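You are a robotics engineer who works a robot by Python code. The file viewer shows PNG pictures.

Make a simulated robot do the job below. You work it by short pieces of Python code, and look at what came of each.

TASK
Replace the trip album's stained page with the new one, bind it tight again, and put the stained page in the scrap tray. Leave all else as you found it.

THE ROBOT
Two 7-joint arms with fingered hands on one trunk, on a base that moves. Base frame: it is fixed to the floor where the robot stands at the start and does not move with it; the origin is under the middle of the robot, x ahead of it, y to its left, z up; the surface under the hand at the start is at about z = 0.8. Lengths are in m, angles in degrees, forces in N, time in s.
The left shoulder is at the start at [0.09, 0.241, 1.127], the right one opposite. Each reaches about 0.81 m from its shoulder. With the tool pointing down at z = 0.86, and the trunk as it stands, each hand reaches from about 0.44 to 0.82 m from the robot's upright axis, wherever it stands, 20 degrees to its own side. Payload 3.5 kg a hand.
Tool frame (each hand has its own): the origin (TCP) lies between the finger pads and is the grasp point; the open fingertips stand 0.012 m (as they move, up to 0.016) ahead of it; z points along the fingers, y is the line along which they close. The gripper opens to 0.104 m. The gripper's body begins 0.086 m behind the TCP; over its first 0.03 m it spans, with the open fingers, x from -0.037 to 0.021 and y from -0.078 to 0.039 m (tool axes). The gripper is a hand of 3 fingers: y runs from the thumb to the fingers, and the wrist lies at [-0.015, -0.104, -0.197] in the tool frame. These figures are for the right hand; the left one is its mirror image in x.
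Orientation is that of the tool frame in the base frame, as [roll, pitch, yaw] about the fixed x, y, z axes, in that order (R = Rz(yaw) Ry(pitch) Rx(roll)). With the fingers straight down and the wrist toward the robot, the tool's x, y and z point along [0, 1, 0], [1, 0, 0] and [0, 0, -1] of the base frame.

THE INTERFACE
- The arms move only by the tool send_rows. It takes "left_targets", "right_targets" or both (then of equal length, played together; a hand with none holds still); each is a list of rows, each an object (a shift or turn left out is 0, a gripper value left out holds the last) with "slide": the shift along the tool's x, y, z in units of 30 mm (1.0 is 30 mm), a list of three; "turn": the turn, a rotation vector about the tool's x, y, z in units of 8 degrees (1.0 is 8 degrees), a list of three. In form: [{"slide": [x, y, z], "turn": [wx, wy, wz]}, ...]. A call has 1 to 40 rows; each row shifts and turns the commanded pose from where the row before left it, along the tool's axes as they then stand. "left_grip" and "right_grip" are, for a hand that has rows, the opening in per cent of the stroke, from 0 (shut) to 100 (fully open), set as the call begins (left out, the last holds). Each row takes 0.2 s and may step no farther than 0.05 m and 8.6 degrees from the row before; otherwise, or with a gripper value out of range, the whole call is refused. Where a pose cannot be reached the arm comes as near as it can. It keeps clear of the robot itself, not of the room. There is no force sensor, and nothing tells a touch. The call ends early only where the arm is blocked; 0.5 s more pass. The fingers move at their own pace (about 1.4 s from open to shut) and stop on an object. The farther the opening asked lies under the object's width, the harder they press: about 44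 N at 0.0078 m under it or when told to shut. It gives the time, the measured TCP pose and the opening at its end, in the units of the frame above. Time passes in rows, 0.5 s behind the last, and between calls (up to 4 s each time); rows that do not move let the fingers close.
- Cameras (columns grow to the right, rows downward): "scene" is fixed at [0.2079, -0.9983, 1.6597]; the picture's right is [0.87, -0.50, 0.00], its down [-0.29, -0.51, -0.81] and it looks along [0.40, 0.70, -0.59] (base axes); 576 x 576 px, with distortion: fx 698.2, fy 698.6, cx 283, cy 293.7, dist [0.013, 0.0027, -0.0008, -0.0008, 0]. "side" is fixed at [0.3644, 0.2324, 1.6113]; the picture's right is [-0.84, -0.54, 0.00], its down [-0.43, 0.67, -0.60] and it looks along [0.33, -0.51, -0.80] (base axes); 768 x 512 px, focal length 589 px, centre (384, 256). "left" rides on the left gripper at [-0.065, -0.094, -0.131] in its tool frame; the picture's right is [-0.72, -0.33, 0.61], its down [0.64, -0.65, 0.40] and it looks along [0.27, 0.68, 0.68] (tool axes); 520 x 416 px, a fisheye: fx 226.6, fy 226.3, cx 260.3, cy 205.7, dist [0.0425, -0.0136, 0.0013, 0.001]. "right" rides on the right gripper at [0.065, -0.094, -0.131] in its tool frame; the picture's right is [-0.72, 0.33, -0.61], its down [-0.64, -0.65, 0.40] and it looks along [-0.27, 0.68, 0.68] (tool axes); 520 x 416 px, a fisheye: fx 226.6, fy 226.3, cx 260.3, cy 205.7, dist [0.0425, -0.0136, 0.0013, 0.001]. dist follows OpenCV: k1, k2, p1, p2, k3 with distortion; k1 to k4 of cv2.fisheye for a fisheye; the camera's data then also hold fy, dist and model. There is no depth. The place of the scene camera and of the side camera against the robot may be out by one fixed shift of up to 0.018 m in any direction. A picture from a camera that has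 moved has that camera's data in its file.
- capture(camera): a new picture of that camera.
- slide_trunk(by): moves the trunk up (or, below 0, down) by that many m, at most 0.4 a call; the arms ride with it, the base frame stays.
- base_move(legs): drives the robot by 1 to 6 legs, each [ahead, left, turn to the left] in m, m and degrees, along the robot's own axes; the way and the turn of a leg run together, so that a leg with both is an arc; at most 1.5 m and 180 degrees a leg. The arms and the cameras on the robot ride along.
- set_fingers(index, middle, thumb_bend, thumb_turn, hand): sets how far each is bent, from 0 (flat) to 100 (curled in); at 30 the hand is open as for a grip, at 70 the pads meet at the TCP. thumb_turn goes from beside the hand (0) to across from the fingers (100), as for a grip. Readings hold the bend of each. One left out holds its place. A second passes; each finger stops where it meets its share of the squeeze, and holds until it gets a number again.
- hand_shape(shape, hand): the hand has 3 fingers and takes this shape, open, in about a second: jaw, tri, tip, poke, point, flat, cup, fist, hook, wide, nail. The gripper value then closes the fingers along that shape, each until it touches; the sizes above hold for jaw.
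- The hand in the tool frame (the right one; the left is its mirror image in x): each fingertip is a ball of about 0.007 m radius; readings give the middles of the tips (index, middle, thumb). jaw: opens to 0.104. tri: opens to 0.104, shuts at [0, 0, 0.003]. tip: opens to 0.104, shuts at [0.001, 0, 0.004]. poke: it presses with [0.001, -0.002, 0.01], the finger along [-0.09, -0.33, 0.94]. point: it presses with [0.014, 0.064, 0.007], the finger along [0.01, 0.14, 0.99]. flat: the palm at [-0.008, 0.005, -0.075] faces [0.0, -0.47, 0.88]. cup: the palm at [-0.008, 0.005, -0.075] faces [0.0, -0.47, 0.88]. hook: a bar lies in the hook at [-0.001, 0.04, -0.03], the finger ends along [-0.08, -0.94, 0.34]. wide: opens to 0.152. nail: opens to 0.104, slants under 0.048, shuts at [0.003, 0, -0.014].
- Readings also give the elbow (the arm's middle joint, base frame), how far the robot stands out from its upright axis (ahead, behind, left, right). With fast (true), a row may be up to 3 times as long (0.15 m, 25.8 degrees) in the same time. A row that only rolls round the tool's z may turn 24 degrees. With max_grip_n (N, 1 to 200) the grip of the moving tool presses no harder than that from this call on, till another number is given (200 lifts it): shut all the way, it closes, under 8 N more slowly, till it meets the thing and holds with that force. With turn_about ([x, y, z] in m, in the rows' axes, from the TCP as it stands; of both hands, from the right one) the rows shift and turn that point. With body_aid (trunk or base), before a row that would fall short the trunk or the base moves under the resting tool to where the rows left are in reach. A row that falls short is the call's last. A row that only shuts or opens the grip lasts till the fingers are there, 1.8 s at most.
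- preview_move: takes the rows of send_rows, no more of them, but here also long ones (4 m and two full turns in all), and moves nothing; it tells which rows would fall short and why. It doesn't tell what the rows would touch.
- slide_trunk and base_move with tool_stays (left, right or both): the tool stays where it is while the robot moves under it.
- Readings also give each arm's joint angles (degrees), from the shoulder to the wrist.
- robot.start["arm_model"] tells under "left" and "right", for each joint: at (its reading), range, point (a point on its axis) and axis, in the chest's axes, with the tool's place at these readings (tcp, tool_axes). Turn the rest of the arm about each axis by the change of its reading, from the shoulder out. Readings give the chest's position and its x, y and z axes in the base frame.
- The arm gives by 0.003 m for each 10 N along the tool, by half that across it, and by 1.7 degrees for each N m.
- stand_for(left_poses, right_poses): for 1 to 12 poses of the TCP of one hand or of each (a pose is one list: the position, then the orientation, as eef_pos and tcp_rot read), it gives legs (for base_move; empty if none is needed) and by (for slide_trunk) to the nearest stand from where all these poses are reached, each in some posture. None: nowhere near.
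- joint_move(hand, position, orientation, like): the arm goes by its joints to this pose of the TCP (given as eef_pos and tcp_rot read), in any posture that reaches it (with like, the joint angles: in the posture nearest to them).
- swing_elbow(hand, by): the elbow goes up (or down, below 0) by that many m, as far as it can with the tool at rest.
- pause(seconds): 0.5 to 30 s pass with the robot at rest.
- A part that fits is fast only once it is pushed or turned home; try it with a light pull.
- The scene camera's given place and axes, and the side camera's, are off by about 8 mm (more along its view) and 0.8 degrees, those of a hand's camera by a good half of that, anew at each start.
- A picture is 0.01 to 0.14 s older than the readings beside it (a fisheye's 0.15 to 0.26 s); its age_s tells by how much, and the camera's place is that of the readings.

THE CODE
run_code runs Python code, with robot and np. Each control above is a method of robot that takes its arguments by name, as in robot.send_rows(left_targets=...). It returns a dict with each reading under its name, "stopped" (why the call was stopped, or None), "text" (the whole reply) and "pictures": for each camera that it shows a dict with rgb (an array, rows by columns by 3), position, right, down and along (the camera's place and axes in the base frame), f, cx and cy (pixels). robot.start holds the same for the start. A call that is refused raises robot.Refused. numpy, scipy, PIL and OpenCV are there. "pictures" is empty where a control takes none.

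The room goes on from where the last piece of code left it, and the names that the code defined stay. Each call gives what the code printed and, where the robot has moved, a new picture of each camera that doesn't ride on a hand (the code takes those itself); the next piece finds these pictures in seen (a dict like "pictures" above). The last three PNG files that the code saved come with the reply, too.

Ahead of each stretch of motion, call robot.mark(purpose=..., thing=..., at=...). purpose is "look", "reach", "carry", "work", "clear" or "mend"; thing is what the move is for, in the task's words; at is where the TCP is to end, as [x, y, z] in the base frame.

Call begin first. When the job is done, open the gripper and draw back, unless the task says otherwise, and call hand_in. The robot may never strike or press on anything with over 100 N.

Request:
begin()

```text
The code runs in /workdir/runs/start0.
clock: 0.0
left_eef_pos: [0.5523, 0.1264, 1.1034]
left_tcp_rot: [-180.0, 0.0, 90.0]
left_width: 0.1036
left_shape: jaw
left_bend: [30.0, 30.0, 30.0, 97.0]
left_fingertips: [[-0.0062, 0.0582, 0.003], [0.0098, 0.0594, 0.0043], [-0.0003, -0.0591, 0.0013]]
left_joint angles: [95.5, 23.2, -47.1, 101.8, 52.6, -115.2, 54.7]
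left_elbow: [0.3778, 0.3386, 1.1185]
right_eef_pos: [0.4626, -0.3429, 1.0682]
right_tcp_rot: [180.0, -0.1, 90.0]
right_width: 0.1038
right_shape: jaw
right_bend: [30.0, 30.0, 30.0, 97.0]
right_fingertips: [[0.0061, 0.0579, 0.003], [-0.0108, 0.0589, 0.0042], [0.0004, -0.0586, 0.0012]]
right_joint angles: [12.7, 122.3, 10.1, 124.1, 97.8, -51.8, 44.5]
right_elbow: [0.1116, -0.4928, 1.2938]
trunk travel left (down, up): [-0.225, 0.529]
robot x, y, heading: [0.0024, 0.0041, 0.2]
stands out: [0.629, 0.24, 0.412, 0.571]
chest position: [0.0704, 0.0007, 1.1307]
chest axes: [[0.9807, 0.0, -0.1953], [0.0, 1.0, 0.0], [0.1953, 0.0, 0.9807]]
at 0 s; pictures: scene, side
```

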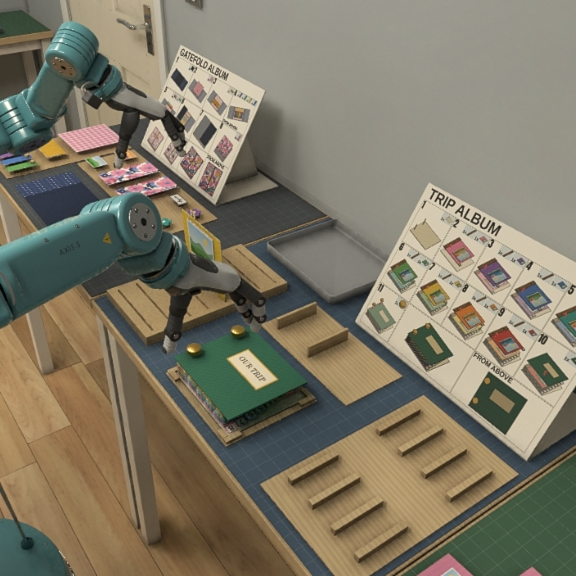

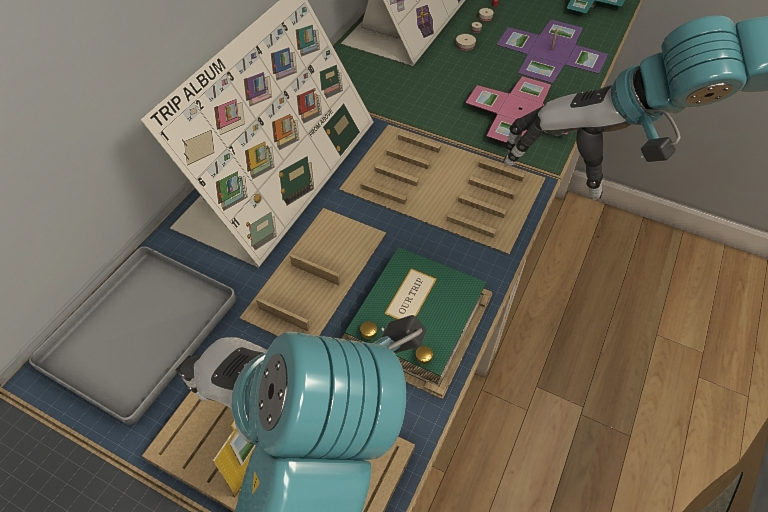

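```python
import numpy as np, cv2, os
from PIL import Image
print(robot.start.keys())
print(robot.start['text'])
print(robot.start['arm_model'])
P={}
for c in ['scene','side','left','right']:
    r=robot.capture(camera=c)
    P[c]=r['pictures'][c]
    print(c,{k:v for k,v in P[c].items() if k!='rgb'})
def save(name,img,crop=None,s=1):
    im=Image.fromarray(img)
    if crop: im=im.crop(crop)
    if s!=1: im=im.resize((int(im.width*s),int(im.height*s)),Image.BICUBIC)
    im.save(name)
save('l.png',P['left']['rgb'],s=2)
save('r.png',P['right']['rgb'],s=2)
save('b.png',P['scene']['rgb'],(350,170,576,470),4)
print(os.getcwd())
```

```text
dict_keys(['stopped', 'text', 'clock', 'left_eef_pos', 'left_tcp_rot', 'left_width', 'left_shape', 'left_bend', 'left_fingertips', 'left_joint angles', 'left_elbow', 'right_eef_pos', 'right_tcp_rot', 'right_width', 'right_shape', 'right_bend', 'right_fingertips', 'right_joint angles', 'right_elbow', 'trunk travel left (down, up)', 'robot x, y, heading', 'stands out', 'chest position', 'chest axes', 'pictures', 'arm_model'])
clock: 0.0
left_eef_pos: [0.5523, 0.1264, 1.1034]
left_tcp_rot: [-180.0, 0.0, 90.0]
left_width: 0.1036
left_shape: jaw
left_bend: [30.0, 30.0, 30.0, 97.0]
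left_fingertips: [[-0.0062, 0.0582, 0.003], [0.0098, 0.0594, 0.0043], [-0.0003, -0.0591, 0.0013]]
left_joint angles: [95.5, 23.2, -47.1, 101.8, 52.6, -115.2, 54.7]
left_elbow: [0.3778, 0.3386, 1.1185]
right_eef_pos: [0.4626, -0.3429, 1.0682]
right_tcp_rot: [180.0, -0.1, 90.0]
right_width: 0.1038
right_shape: jaw
right_bend: [30.0, 30.0, 30.0, 97.0]
right_fingertips: [[0.0061, 0.0579, 0.003], [-0.0108, 0.0589, 0.0042], [0.0004, -0.0586, 0.0012]]
right_joint angles: [12.7, 122.3, 10.1, 124.1, 97.8, -51.8, 44.5]
right_elbow: [0.1116, -0.4928, 1.2938]
trunk travel left (down, up): [-0.225, 0.529]
robot x, y, heading: [0.0024, 0.0041, 0.2]
stands out: [0.629, 0.24, 0.412, 0.571]
chest position: [0.0704, 0.0007, 1.1307]
chest axes: [[0.9807, 0.0, -0.1953], [0.0, 1.0, 0.0], [0.1953, 0.0, 0.9807]]
{'left': {'at': [95.49, 23.18, -47.06, 101.76, 52.65, -115.17, 54.74], 'range': [[-66.0, 170.0], [-23.0, 147.0], [-147.0, 147.0], [2.0, 144.0], [-164.0, 164.0], [-115.0, 115.0], [-172.0, 172.0]], 'point': [[0.02, 0.1735, 0.0], [0.02, 0.2405, 0.0], [0.1028, 0.2761, 0.008], [0.3023, 0.3399, 0.0468], [0.3321, 0.2812, 0.1134], [0.3379, 0.1413, 0.2408], [0.3789, 0.1413, 0.2042]], 'axis': [[0.0, -1.0, 0.0], [-0.0957, 0.0, 0.9954], [-0.915, -0.3937, -0.088], [0.337, -0.6262, -0.703], [-0.0306, 0.739, -0.673], [-0.5435, -0.5773, -0.6093], [-0.7462, -0.0001, 0.6658]], 'slides': [False, False, False, False, False, False, False], 'tcp': [0.4788, 0.1262, 0.0677], 'tool_axes': [[-0.0002, 1.0, 0.0], [0.9808, 0.0002, 0.1953], [0.1953, 0.0, -0.9808]]}, 'right': {'at': [12.73, 122.3, 10.06, 124.06, 97.85, -51.8, 44.46], 'range': [[-66.0, 170.0], [-23.0, 147.0], [-147.0, 147.0], [2.0, 144.0], [-164.0, 164.0], [-115.0, 115.0], [-172.0, 172.0]], 'point': [[0.02, -0.1735, 0.0], [0.02, -0.2405, 0.0], [0.0093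, -0.317, 0.0472], [0.0111, -0.4928, 0.1676], [0.0976, -0.4623, 0.1864], [0.2556, -0.3581, 0.1878], [0.2967, -0.3581, 0.1512]], 'axis': [[0.0, -1.0, 0.0], [-0.9754, 0.0, -0.2204], [-0.1178, -0.8453, 0.5212], [-0.3538, 0.5261, 0.7733], [0.8347, 0.5507, 0.0072], [0.4664, -0.7138, 0.5225], [0.7463, 0.0005, -0.6656]], 'slides': [False, False, False, False, False, False, False], 'tcp': [0.3966, -0.3429, 0.0148], 'tool_axes': [[-0.0003, 1.0, 0.0004], [0.9807, 0.0002, 0.1955], [0.1955, 0.0004, -0.9807]]}}
scene {'position': array([ 0.2079, -0.9983,  1.6597]), 'right': array([ 0.8664, -0.4993,  0.    ]), 'down': array([-0.2931, -0.5086, -0.8096]), 'along': array([ 0.4043,  0.7015, -0.587 ]), 'f': 698.2, 'cx': 283.0, 'cy': 293.7, 'fy': 698.6, 'dist': array([ 0.013 ,  0.0027, -0.0008, -0.0008,  0.    ]), 'model': 'radial', 'age_s': 0.076}
side {'position': array([0.3644, 0.2324, 1.6113]), 'right': array([-0.8397, -0.5431,  0.    ]), 'down': array([-0.4334,  0.67  , -0.6027]), 'along': array([ 0.3273, -0.5061, -0.7979]), 'f': 588.8, 'cx': 384.0, 'cy': 256.0, 'age_s': 0.081}
left {'position': array([0.4608, 0.0618, 1.2367]), 'right': array([-0.3267, -0.719 , -0.6134]), 'down': array([-0.6527,  0.6411, -0.4039]), 'along': array([ 0.6836,  0.2685, -0.6787]), 'f': 226.6, 'cx': 260.3, 'cy': 205.7, 'fy': 226.3, 'dist': array([ 0.0425, -0.0136,  0.0013,  0.001 ]), 'model': 'fisheye', 'age_s': 0.193}
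right {'position': array([ 0.3688, -0.2791,  1.1993]), 'right': array([ 0.3275, -0.7188,  0.6133]), 'down': array([-0.6519, -0.6417, -0.404 ]), 'along': array([ 0.6839, -0.2674, -0.6787]), 'f': 226.6, 'cx': 260.3, 'cy': 205.7, 'fy': 226.3, 'dist': array([ 0.0425, -0.0136,  0.0013,  0.001 ]), 'model': 'fisheye', 'age_s': 0.257}
/workdir/runs/start0
at 0 s; pictures: l.png, r.png, b.png
```

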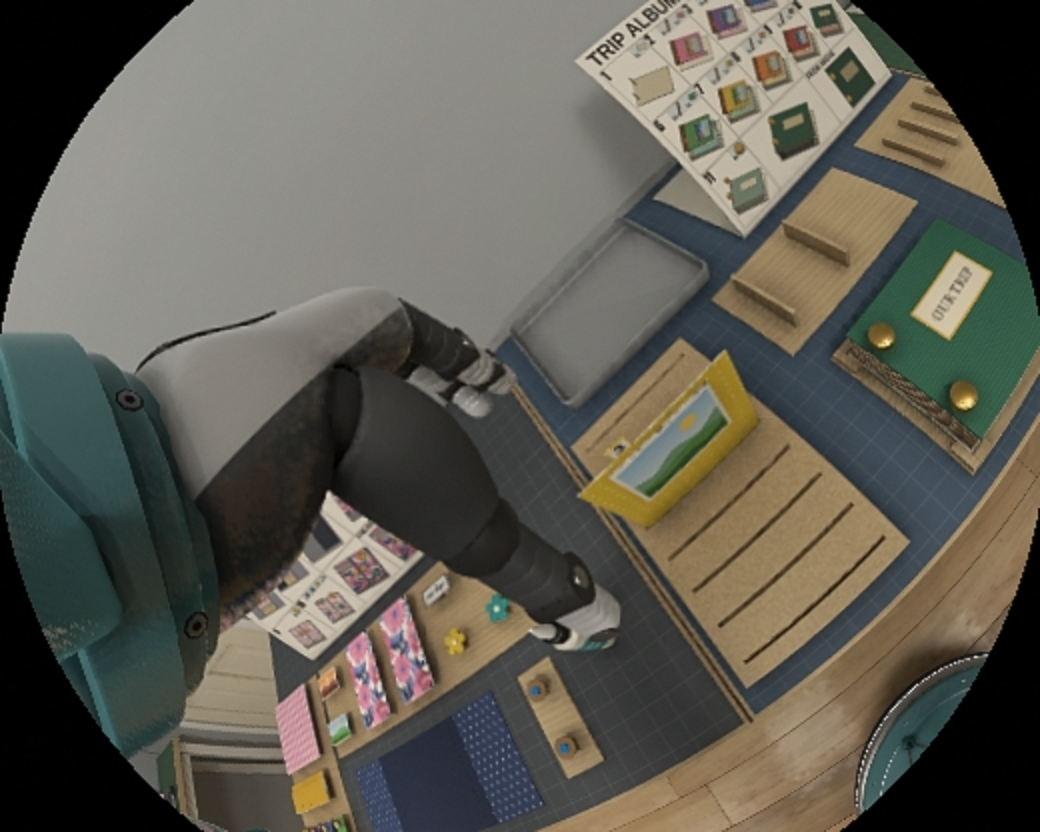

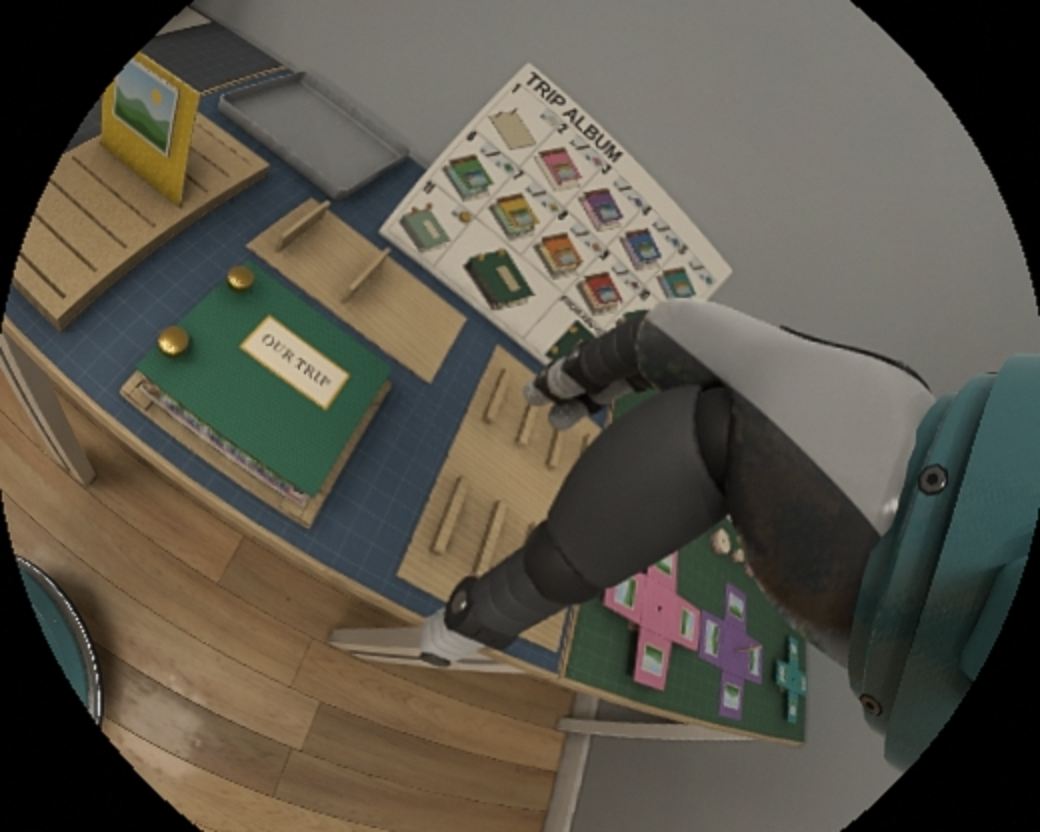

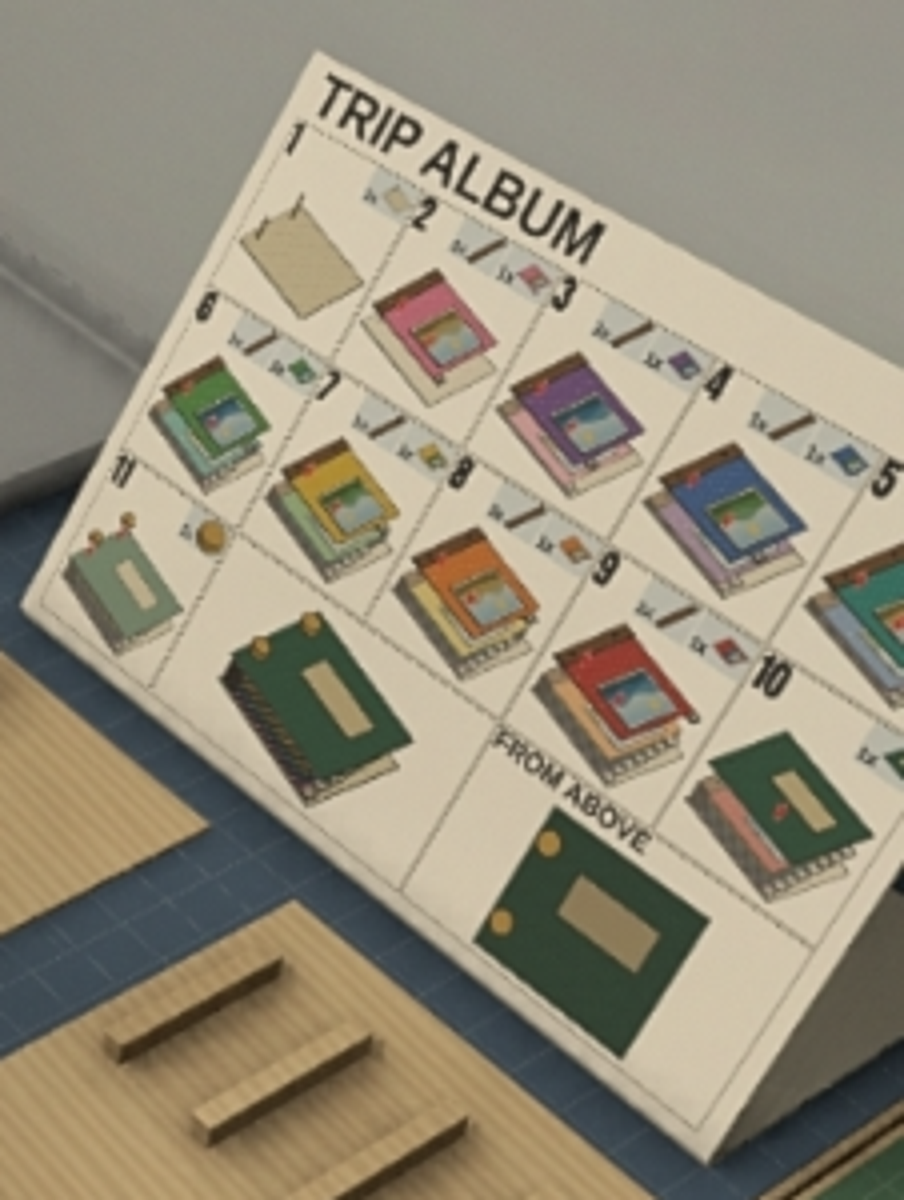

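```python
save('a.png',P['scene']['rgb'],(150,290,330,460),6)
save('b.png',P['side']['rgb'],(320,230,510,410),6)
save('c.png',P['side']['rgb'],(130,0,390,280),4)
```

```text
at 0 s; pictures: a.png, b.png, c.png
```

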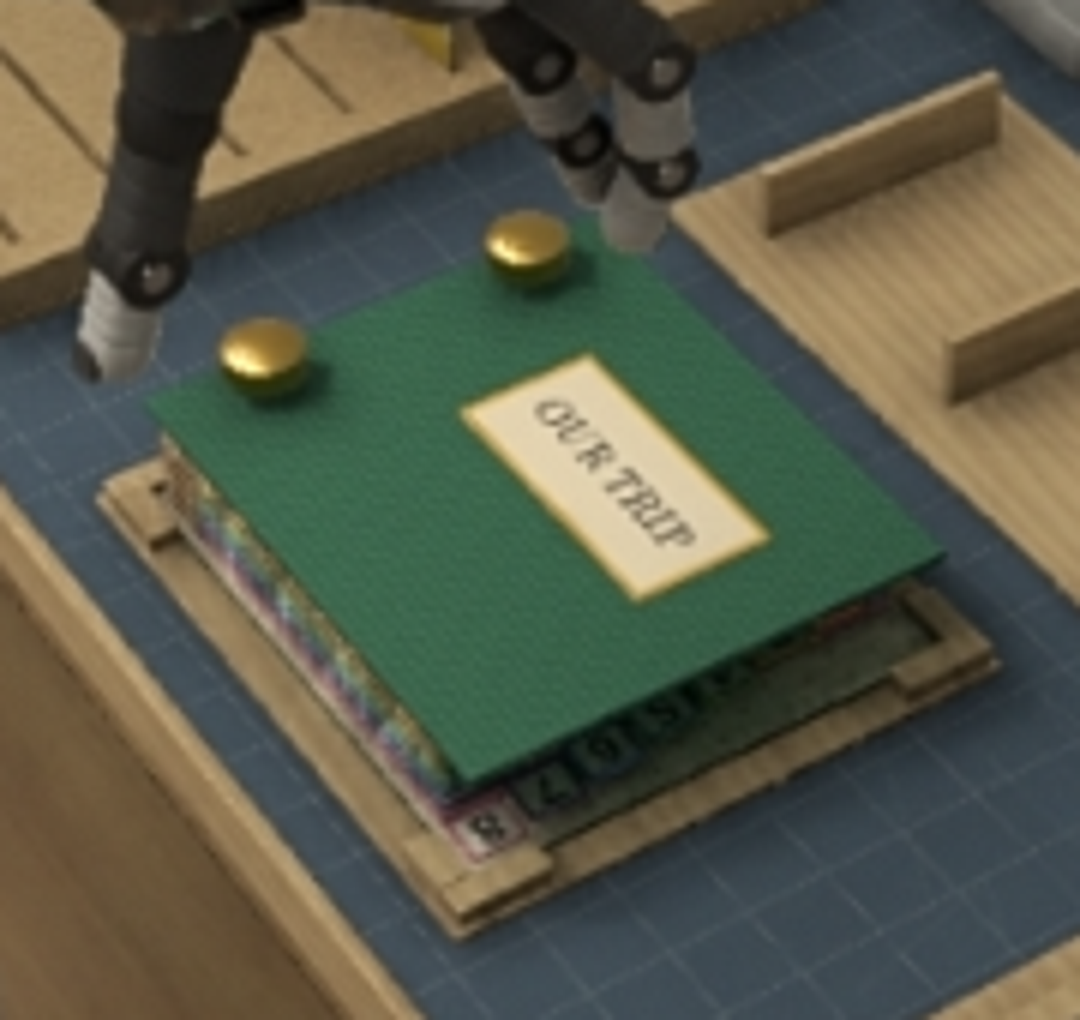

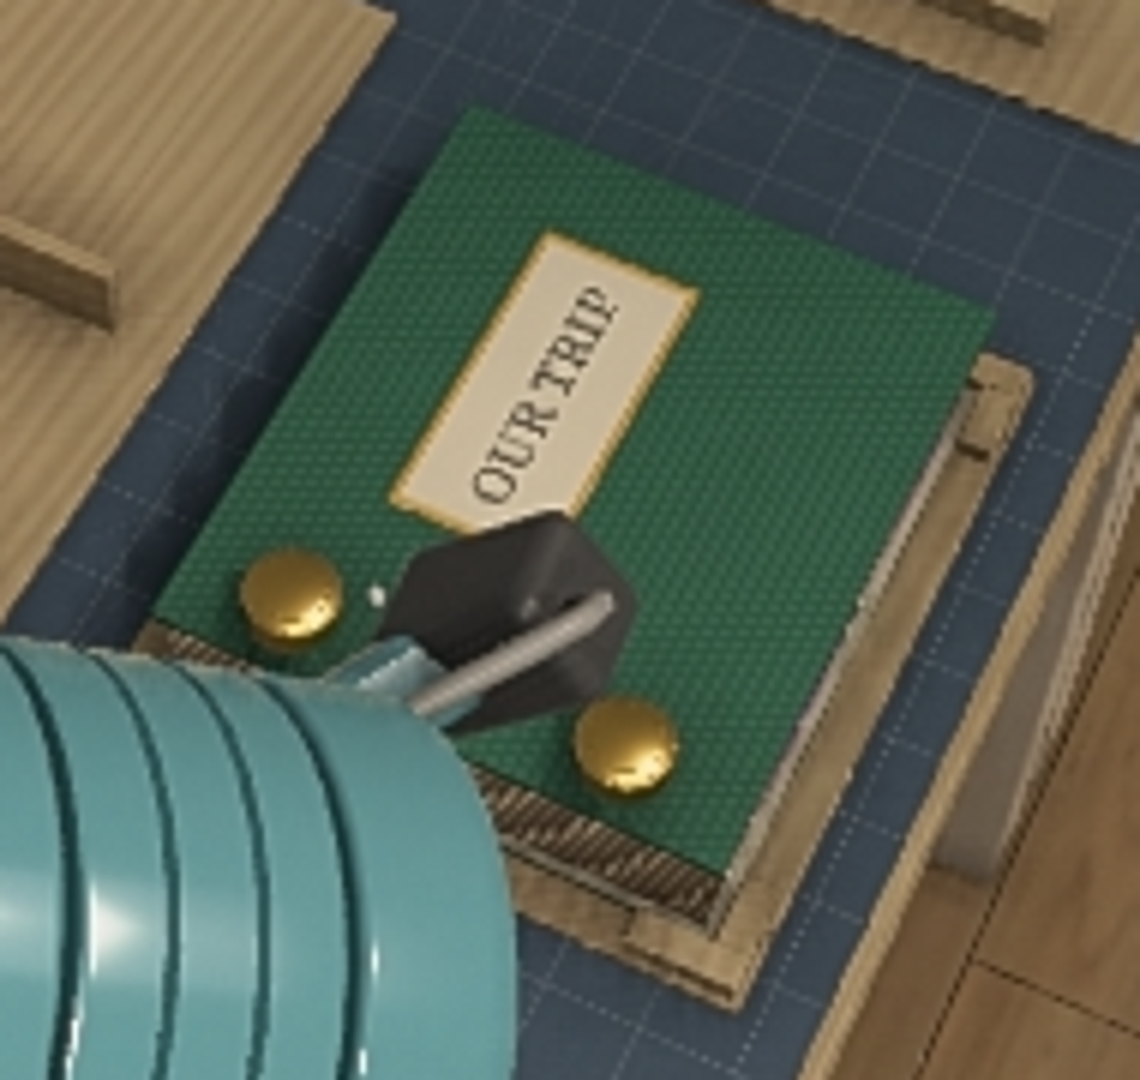

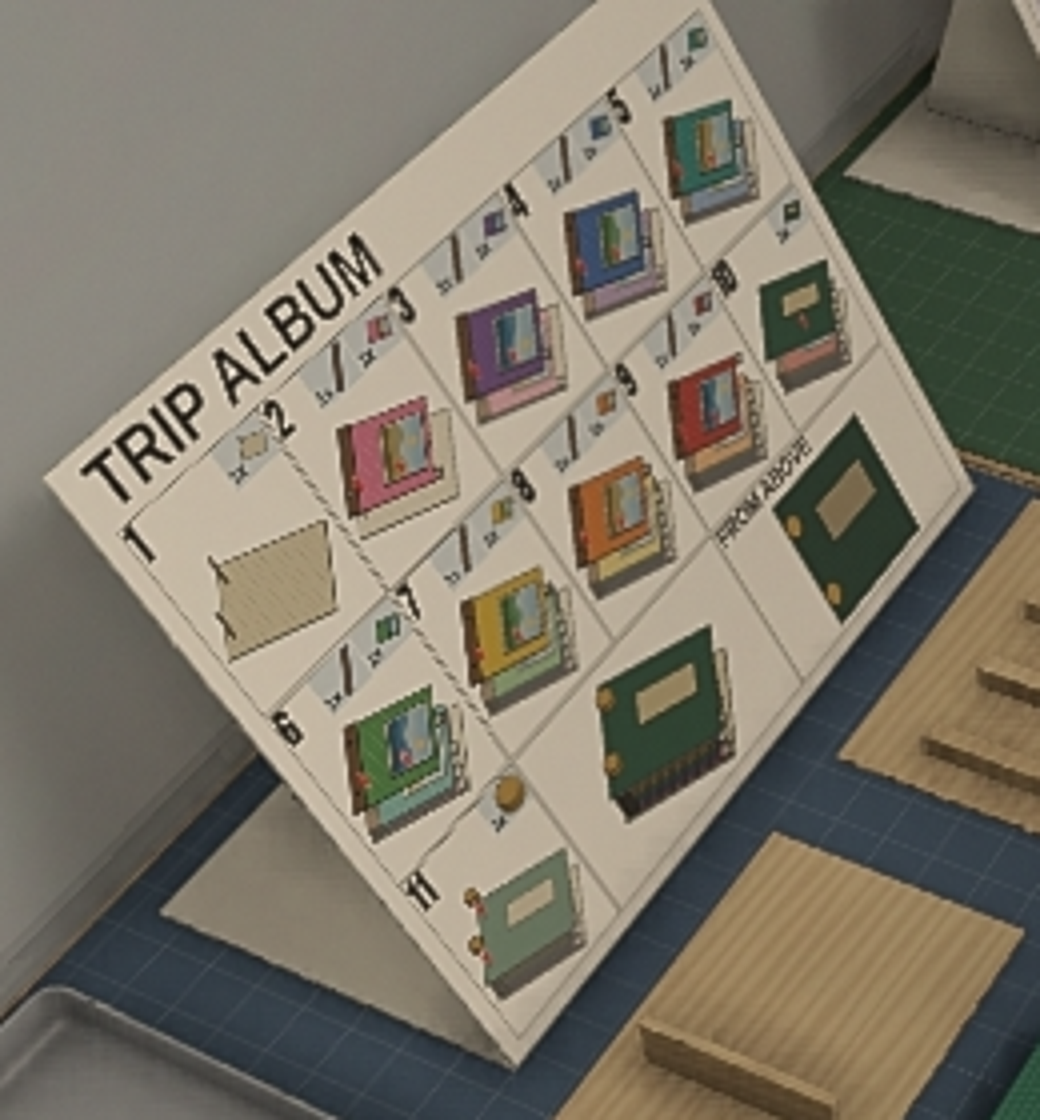

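```python
save('a.png',P['left']['rgb'],(400,95,520,250),7)
save('b.png',P['right']['rgb'],(45,120,215,275),7)
save('c.png',P['left']['rgb'],(270,160,470,350),6)
```

```text
at 0 s; pictures: a.png, b.png, c.png
```

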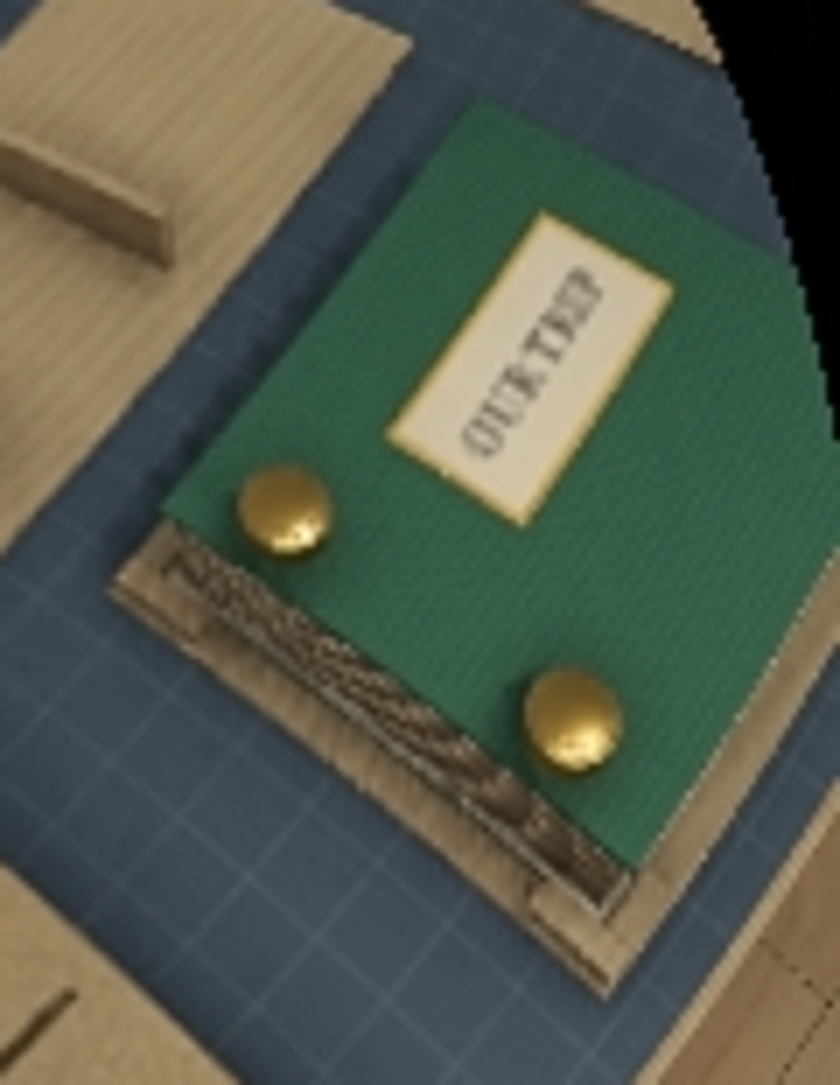

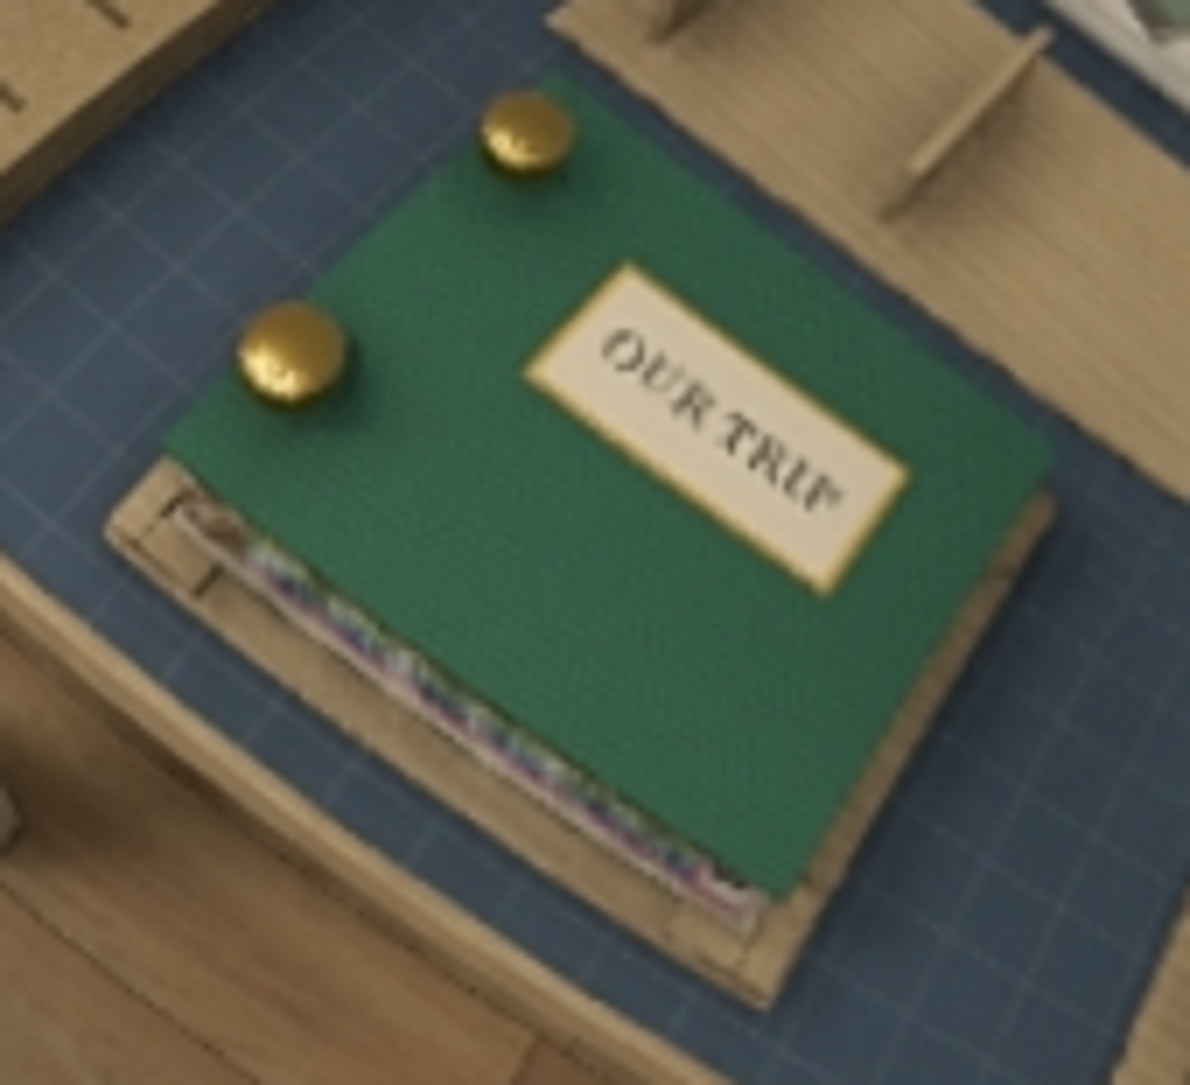

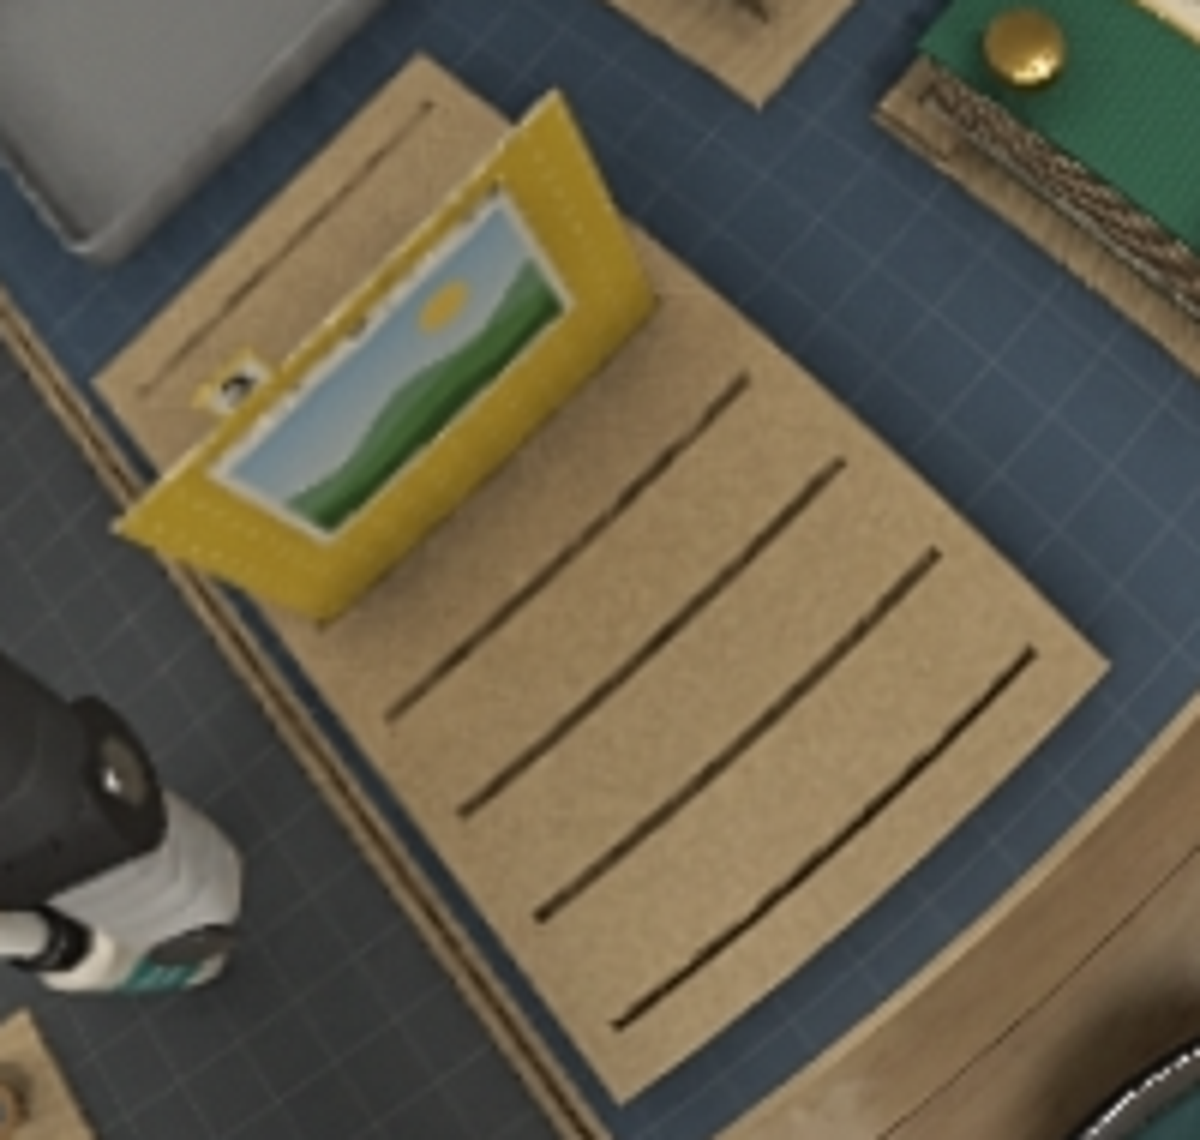

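```python
from scipy.spatial.transform import Rotation as Rot
from scipy.optimize import least_squares
def camR(c): 
    M=np.stack([c['right'],c['down'],c['along']],1).astype(float)
    U,_,Vt=np.linalg.svd(M); return U@Vt
def proj(c,X):
    X=np.atleast_2d(np.asarray(X,float)); q=(X-c['position'])@camR(c)
    fy=c.get('fy',c['f']); m=c.get('model')
    if m=='fisheye':
        r=np.hypot(q[:,0],q[:,1]); th=np.arctan2(r,q[:,2]); k=c['dist']
        td=th*(1+k[0]*th**2+k[1]*th**4+k[2]*th**6+k[3]*th**8)
        x=q[:,0]/np.maximum(r,1e-12)*td; y=q[:,1]/np.maximum(r,1e-12)*td
    else:
        x=q[:,0]/q[:,2]; y=q[:,1]/q[:,2]
        if m=='radial':
            k1,k2,p1,p2,k3=c['dist']; r2=x*x+y*y; g=1+k1*r2+k2*r2**2+k3*r2**3
            x,y=x*g+2*p1*x*y+p2*(r2+2*x*x), y*g+p1*(r2+2*y*y)+2*p2*x*y
    return np.stack([c['f']*x+c['cx'],fy*y+c['cy']],1)
def ray(c,uv):
    fy=c.get('fy',c['f']); m=c.get('model')
    x=(uv[0]-c['cx'])/c['f']; y=(uv[1]-c['cy'])/fy
    if m=='fisheye':
        td=np.hypot(x,y); th=td; k=c['dist']
        for _ in range(20): th=td/(1+k[0]*th**2+k[1]*th**4+k[2]*th**6+k[3]*th**8)
        d=np.array([np.sin(th)*x/td,np.sin(th)*y/td,np.cos(th)])
    else:
        if m=='radial':
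            x,y=cv2.undistortPoints(np.array([[[x,y]]],float),np.eye(3),np.array(c['dist'],float))[0,0]
        d=np.array([x,y,1.]); d/=np.linalg.norm(d)
    return camR(c)@d
def onz(c,uv,z):
    d=ray(c,uv); return c['position']+d*(z-c['position'][2])/d[2]
def tri(obs):
    A=np.zeros((3,3)); b=np.zeros(3)
    for c,uv in obs:
        d=ray(c,uv); M=np.eye(3)-np.outer(d,d); w=1/(c['f']**-1)**2/1e5
        A+=M; b+=M@c['position']
    X=np.linalg.solve(A,b)
    return X,[np.round(proj(c,X)[0]-uv,1).tolist() for c,uv in obs]
def zoom(img,box,s,grid=10,pts=None):
    x0,y0,x1,y1=box
    im=np.array(Image.fromarray(img).crop(box).resize(((x1-x0)*s,(y1-y0)*s),Image.BICUBIC))
    if grid:
        for u in range((x0//grid+1)*grid,x1,grid):
            X=int((u-x0+0.5)*s); cv2.line(im,(X,0),(X,8),(255,255,255),1); cv2.putText(im,str(u),(X-12,20),0,0.38,(255,255,255),1)
        for v in range((y0//grid+1)*grid,y1,grid):
            Y=int((v-y0+0.5)*s); cv2.line(im,(0,Y),(8,Y),(255,255,255),1); cv2.putText(im,str(v),(10,Y+4),0,0.38,(255,255,255),1)
    if pts is not None:
        for p in pts:
            cv2.drawMarker(im,(int((p[0]-x0+.5)*s),int((p[1]-y0+.5)*s)),(255,0,255),cv2.MARKER_CROSS,9,1)
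    return im
def sv(n,im): Image.fromarray(im).save(n)
a=zoom(P['scene']['rgb'],(360,280,420,345),12,0); b=zoom(P['side']['rgb'],(228,185,288,250),12,0)
sv('a.png',np.hstack([a,b]))
sv('b.png',zoom(P['scene']['rgb'],(80,190,420,420),4,20))
sv('c.png',zoom(P['side']['rgb'],(10,190,460,512),3,20))
```

```text
at 0 s; pictures: a.png, b.png, c.png
```

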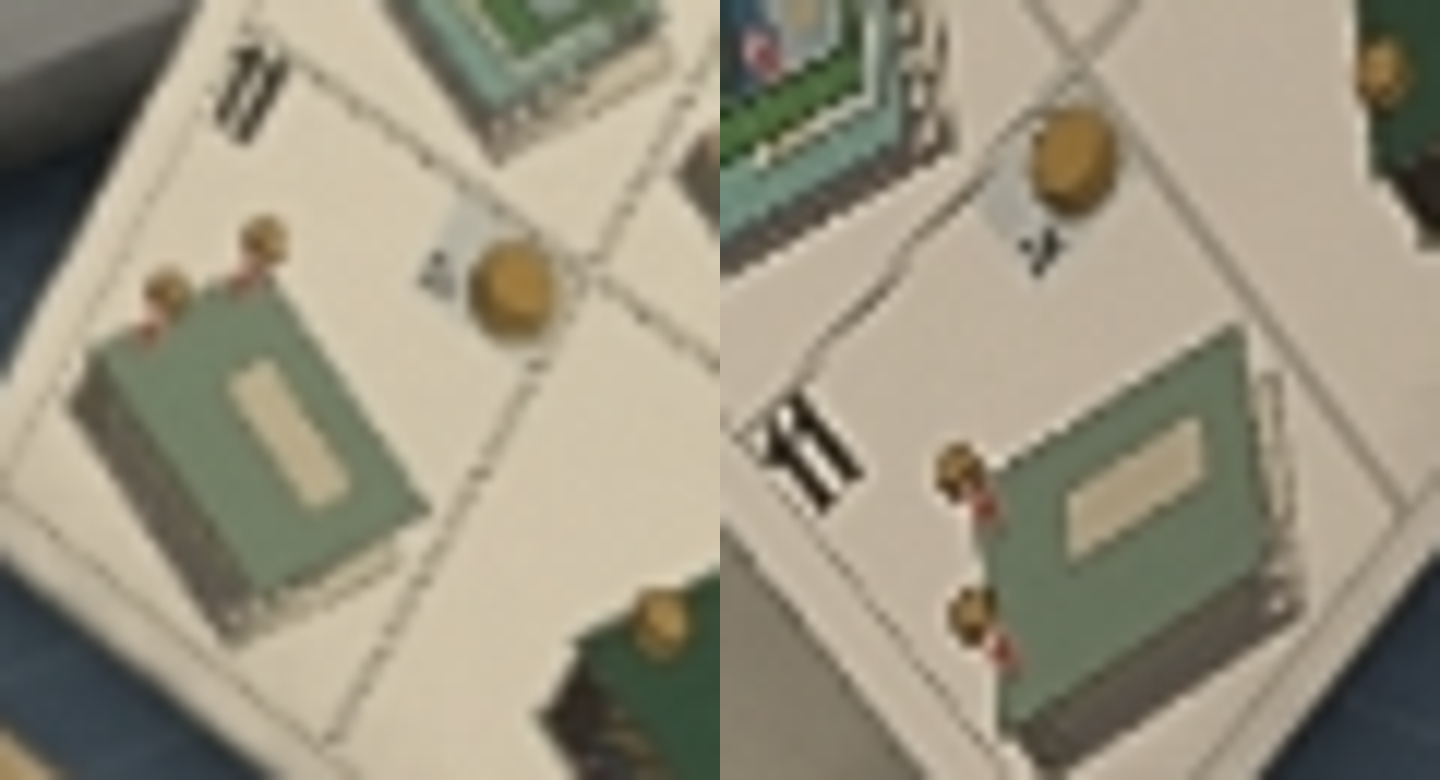

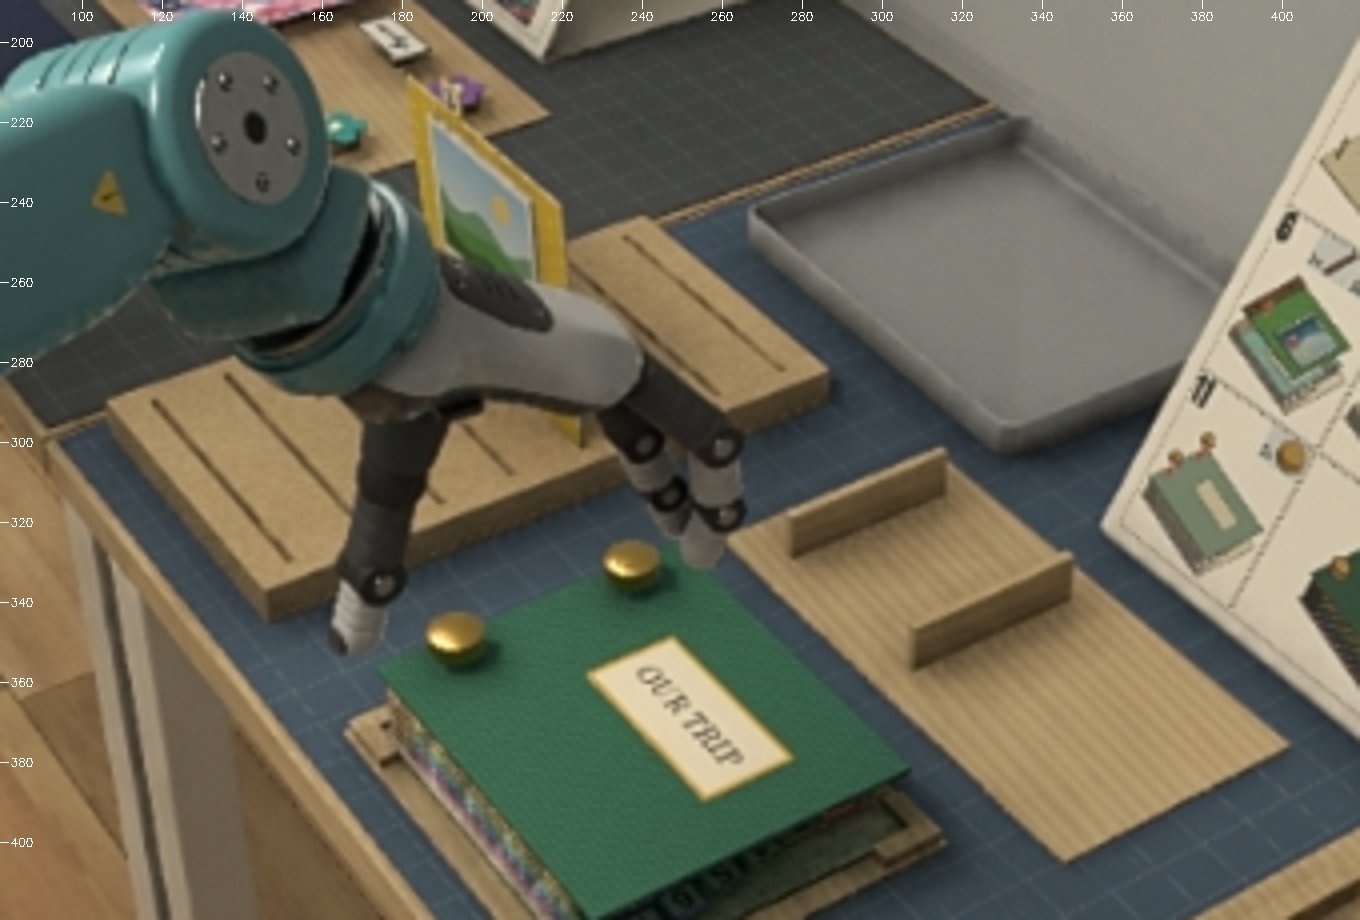

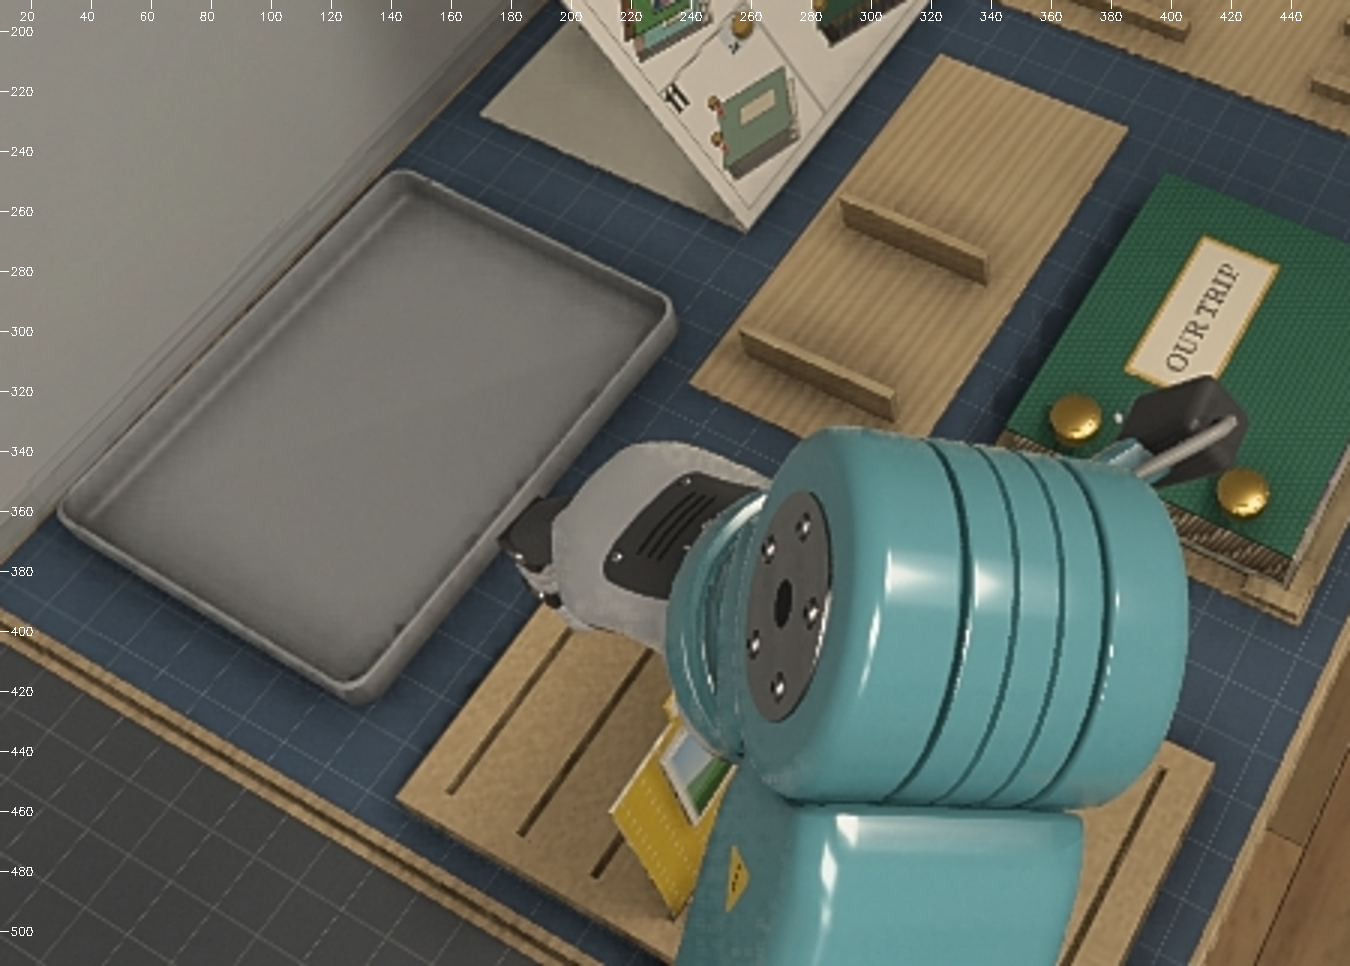

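```python
OBS=[]  # (camname, camdict, pointname, uv, sigma)
def add(cn,c,org,s,d,sig=0.5):
    for k,v in d.items():
        OBS.append((cn,{kk:vv for kk,vv in c.items() if kk!='rgb'},k,np.array([org[0]+v[0]/s-0.5,org[1]+v[1]/s-0.5]),sig))
add('scene',P['scene'],(150,290),6,dict(cA=(145,403),cD=(465,783),cC=(945,555),L1=(460,412),L2=(590,352),L3=(770,537),L4=(638,602),capN=(265,357),capF=(528,248)))
add('scene',P['scene'],(80,190),4,dict(R1=(728,537),R3=(1290,745),R4=(1067,862),r1nt=(790,515),r1nb=(793,556),r1ft=(943,450),r2nt=(912,632),r2nb=(915,668),r2ft=(1070,554),
  bNL=(107,402),bNR=(268,591),bFR=(828,372),bFL=(645,215),s1L=(155,401),s1R=(289,559),s8L=(625,237),s8R=(783,370),pTL=(409,76),pTR=(562,207),pBR=(583,447),brd=(1101,525)),0.6)
add('side',P['side'],(10,190),3,dict(R3=(940,54),R4=(1129,128),r2ft=(841,200),r2nt=(987,262),r2nb=(987,284),r1ft=(741,333),r1nt=(894,398),r1nb=(894,420),bFL=(397,798),bNR=(1215,764),s8L=(449,793),s1R=(1163,769),pTL=(610,812),pBL=(675,917),brd=(746,232)),0.6)
add('side',P['side'],(320,230),6,dict(cC=(472,103),cD=(997,318),cA=(727,878),cB=(153,617),L3=(549,229),L4=(701,290),L2=(388,500),capF=(292,597),capN=(626,745)))
add('left',P['left'],(400,95),7,dict(cB=(160,508),cC=(481,95),cA=(637,873),L2=(386,434),L3=(543,210),L4=(675,287),L1=(524,528),capF=(286,510),capN=(574,718),R4=(414,42)))
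add('left',P['left'],(270,160),6,dict(bFR=(420,53),bFL=(93,381),bNL=(622,1105),bNR=(1111,664),s8R=(431,104),s8L=(138,393),s1R=(1033,651),s1L=(616,1027),pBR=(657,297),pBL=(322,626),pTR=(555,89),pTL=(112,527),R1=(759,108)))
add('right',P['right'],(45,120),7,dict(cA=(162,440),cB=(553,68),cC=(1060,458),cD=(785,905),L1=(522,373),L2=(629,259),L3=(911,471),L4=(826,597),capN=(293,352),capF=(528,132),R1=(546,20)))
add('right',P['right'],(0,0),2,dict(bNR=(60,322),bFR=(269,167),R3=(467,321),R4=(430,382),brd=(380,232),pTR=(200,92),pBR=(182,207),s1R=(64,296)),0.9)
CN=['scene','side','left','right']
CORR={k:np.zeros(6) for k in CN}
def fix(cn,c,corr=None):
    p=CORR[cn] if corr is None else corr
    R=camR(c); R2=R@Rot.from_rotvec(p[3:]).as_matrix()
    o=dict(c); o['position']=c['position']+R@p[:3]; o['right'],o['down'],o['along']=R2.T
    return o
KNOWN={}
PT={}
def BA(extra=None,verbose=True):
    from collections import defaultdict
    g=defaultdict(list)
    for o in OBS: g[o[2]].append(o)
    names=[k for k in g if k not in KNOWN and len(g[k])>=2]
    X0=[PT[k] if k in PT else tri([(fix(o[0],o[1]),o[3]) for o in g[k]])[0] for k in names]
    use=[o for o in OBS if o[2] in names or o[2] in KNOWN]
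    groups=defaultdict(list)
    for o in use: groups[(o[0],tuple(np.round(o[1]['position'],5)),tuple(np.round(o[1]['right'],5)))].append(o)
    idx={k:i for i,k in enumerate(names)}
    def res(x,detail=False):
        co={k:x[6*i:6*i+6] for i,k in enumerate(CN)}; X=x[24:].reshape(-1,3); out=[]; det=[]
        for key,os_ in groups.items():
            c=fix(key[0],os_[0][1],co[key[0]])
            pts=np.array([KNOWN[o[2]] if o[2] in KNOWN else X[idx[o[2]]] for o in os_])
            e=proj(c,pts)-np.array([o[3] for o in os_])
            out.append((e/np.array([o[4] for o in os_])[:,None]).ravel())
            if detail: det+= [(key[0],o[2],ee) for o,ee in zip(os_,e)]
        for k in CN:
            sp,sr=(0.011,0.6) if k in('scene','side') else (0.003,0.35)
            out.append(co[k][:3]/sp); out.append(co[k][3:]/np.radians(sr))
        if extra: out.append(np.array(extra({k:X[idx[k]] for k in names})))
        return det if detail else np.concatenate(out)
    x0=np.concatenate([CORR[k] for k in CN]+X0)
    s=least_squares(res,x0,loss='soft_l1',f_scale=2.0,x_scale=0.01)
    for i,k in enumerate(CN): CORR[k]=s.x[6*i:6*i+6]
    for k in names: PT[k]=s.x[24:].reshape(-1,3)[idx[k]]
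    det=res(s.x,True)
    if verbose:
        for k in CN: print(k,np.round(CORR[k][:3]*1000,1),np.round(np.degrees(CORR[k][3:]),2))
        print('rms',np.sqrt(np.mean([d[2]**2 for d in det])))
        for d in det:
            if np.abs(d[2]).max()>1.2: print('big',d[0],d[1],np.round(d[2],1))
def flat(X):
    o=[]
    for grp in (['cA','cB','cC','cD','L1','L2','L3','L4'],['bNL','bNR','bFL','bFR','s1L','s1R','s8L','s8R'],['R1','R3','R4']):
        z=np.array([X[k][2] for k in grp]); o+=list((z-z.mean())/0.001)
    return o
BA(flat)
np.set_printoptions(precision=4,suppress=True,linewidth=150)
for k,v in PT.items(): print(k,v)
```

```text
scene [-5.8 10.1  2.3] [-0.22 -0.31 -1.02]
side [ 4.2  5.6 -4.3] [0.11 0.34 0.05]
left [-0.1  1.2 -1.5] [-0.53  0.43  0.2 ]
right [ 1.5 -1.5  2.1] [0.09 0.62 0.22]
rms 0.2941965042903253
big right bNR [-1.  -1.5]
cA [ 0.4855 -0.1174  0.8495]
cD [ 0.5032 -0.2958  0.8493]
cC [ 0.6561 -0.2814  0.8493]
L1 [ 0.563  -0.1652  0.8501]
L2 [ 0.6074 -0.1605  0.8509]
L3 [ 0.6165 -0.2541  0.851 ]
L4 [ 0.5725 -0.2591  0.8504]
capN [ 0.5196 -0.1282  0.8616]
capF [ 0.6083 -0.119   0.8614]
R1 [ 0.6827 -0.0635  0.8082]
R3 [ 0.8356 -0.3111  0.8083]
R4 [ 0.7087 -0.3241  0.8084]
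r1nt [ 0.7024 -0.092   0.8344]
r1nb [ 0.7051 -0.0919  0.8091]
r1ft [ 0.7939 -0.0807  0.8329]
r2nt [ 0.7128 -0.1884  0.8309]
r2nb [ 0.7148 -0.1886  0.8085]
r2ft [ 0.8042 -0.1779  0.833 ]
bNL [0.451  0.1555 0.8285]
bNR [ 0.4694 -0.0212  0.8278]
bFR [0.7821 0.0111 0.8279]
bFL [0.7653 0.1877 0.8283]
s1L [0.4718 0.1459 0.8284]
s1R [ 0.4868 -0.0058  0.829 ]
s8L [0.7473 0.1739 0.8283]
s8R [0.7616 0.0219 0.8283]
pTL [0.6242 0.1585 0.9671]
pTR [0.6387 0.0121 0.9674]
pBR [0.6446 0.0109 0.8284]
brd [ 0.8475 -0.1433  0.8102]
pBL [0.6277 0.16   0.83  ]
cB [ 0.6379 -0.1012  0.8504]
at 0 s; pictures: none, as the robot has not moved
```

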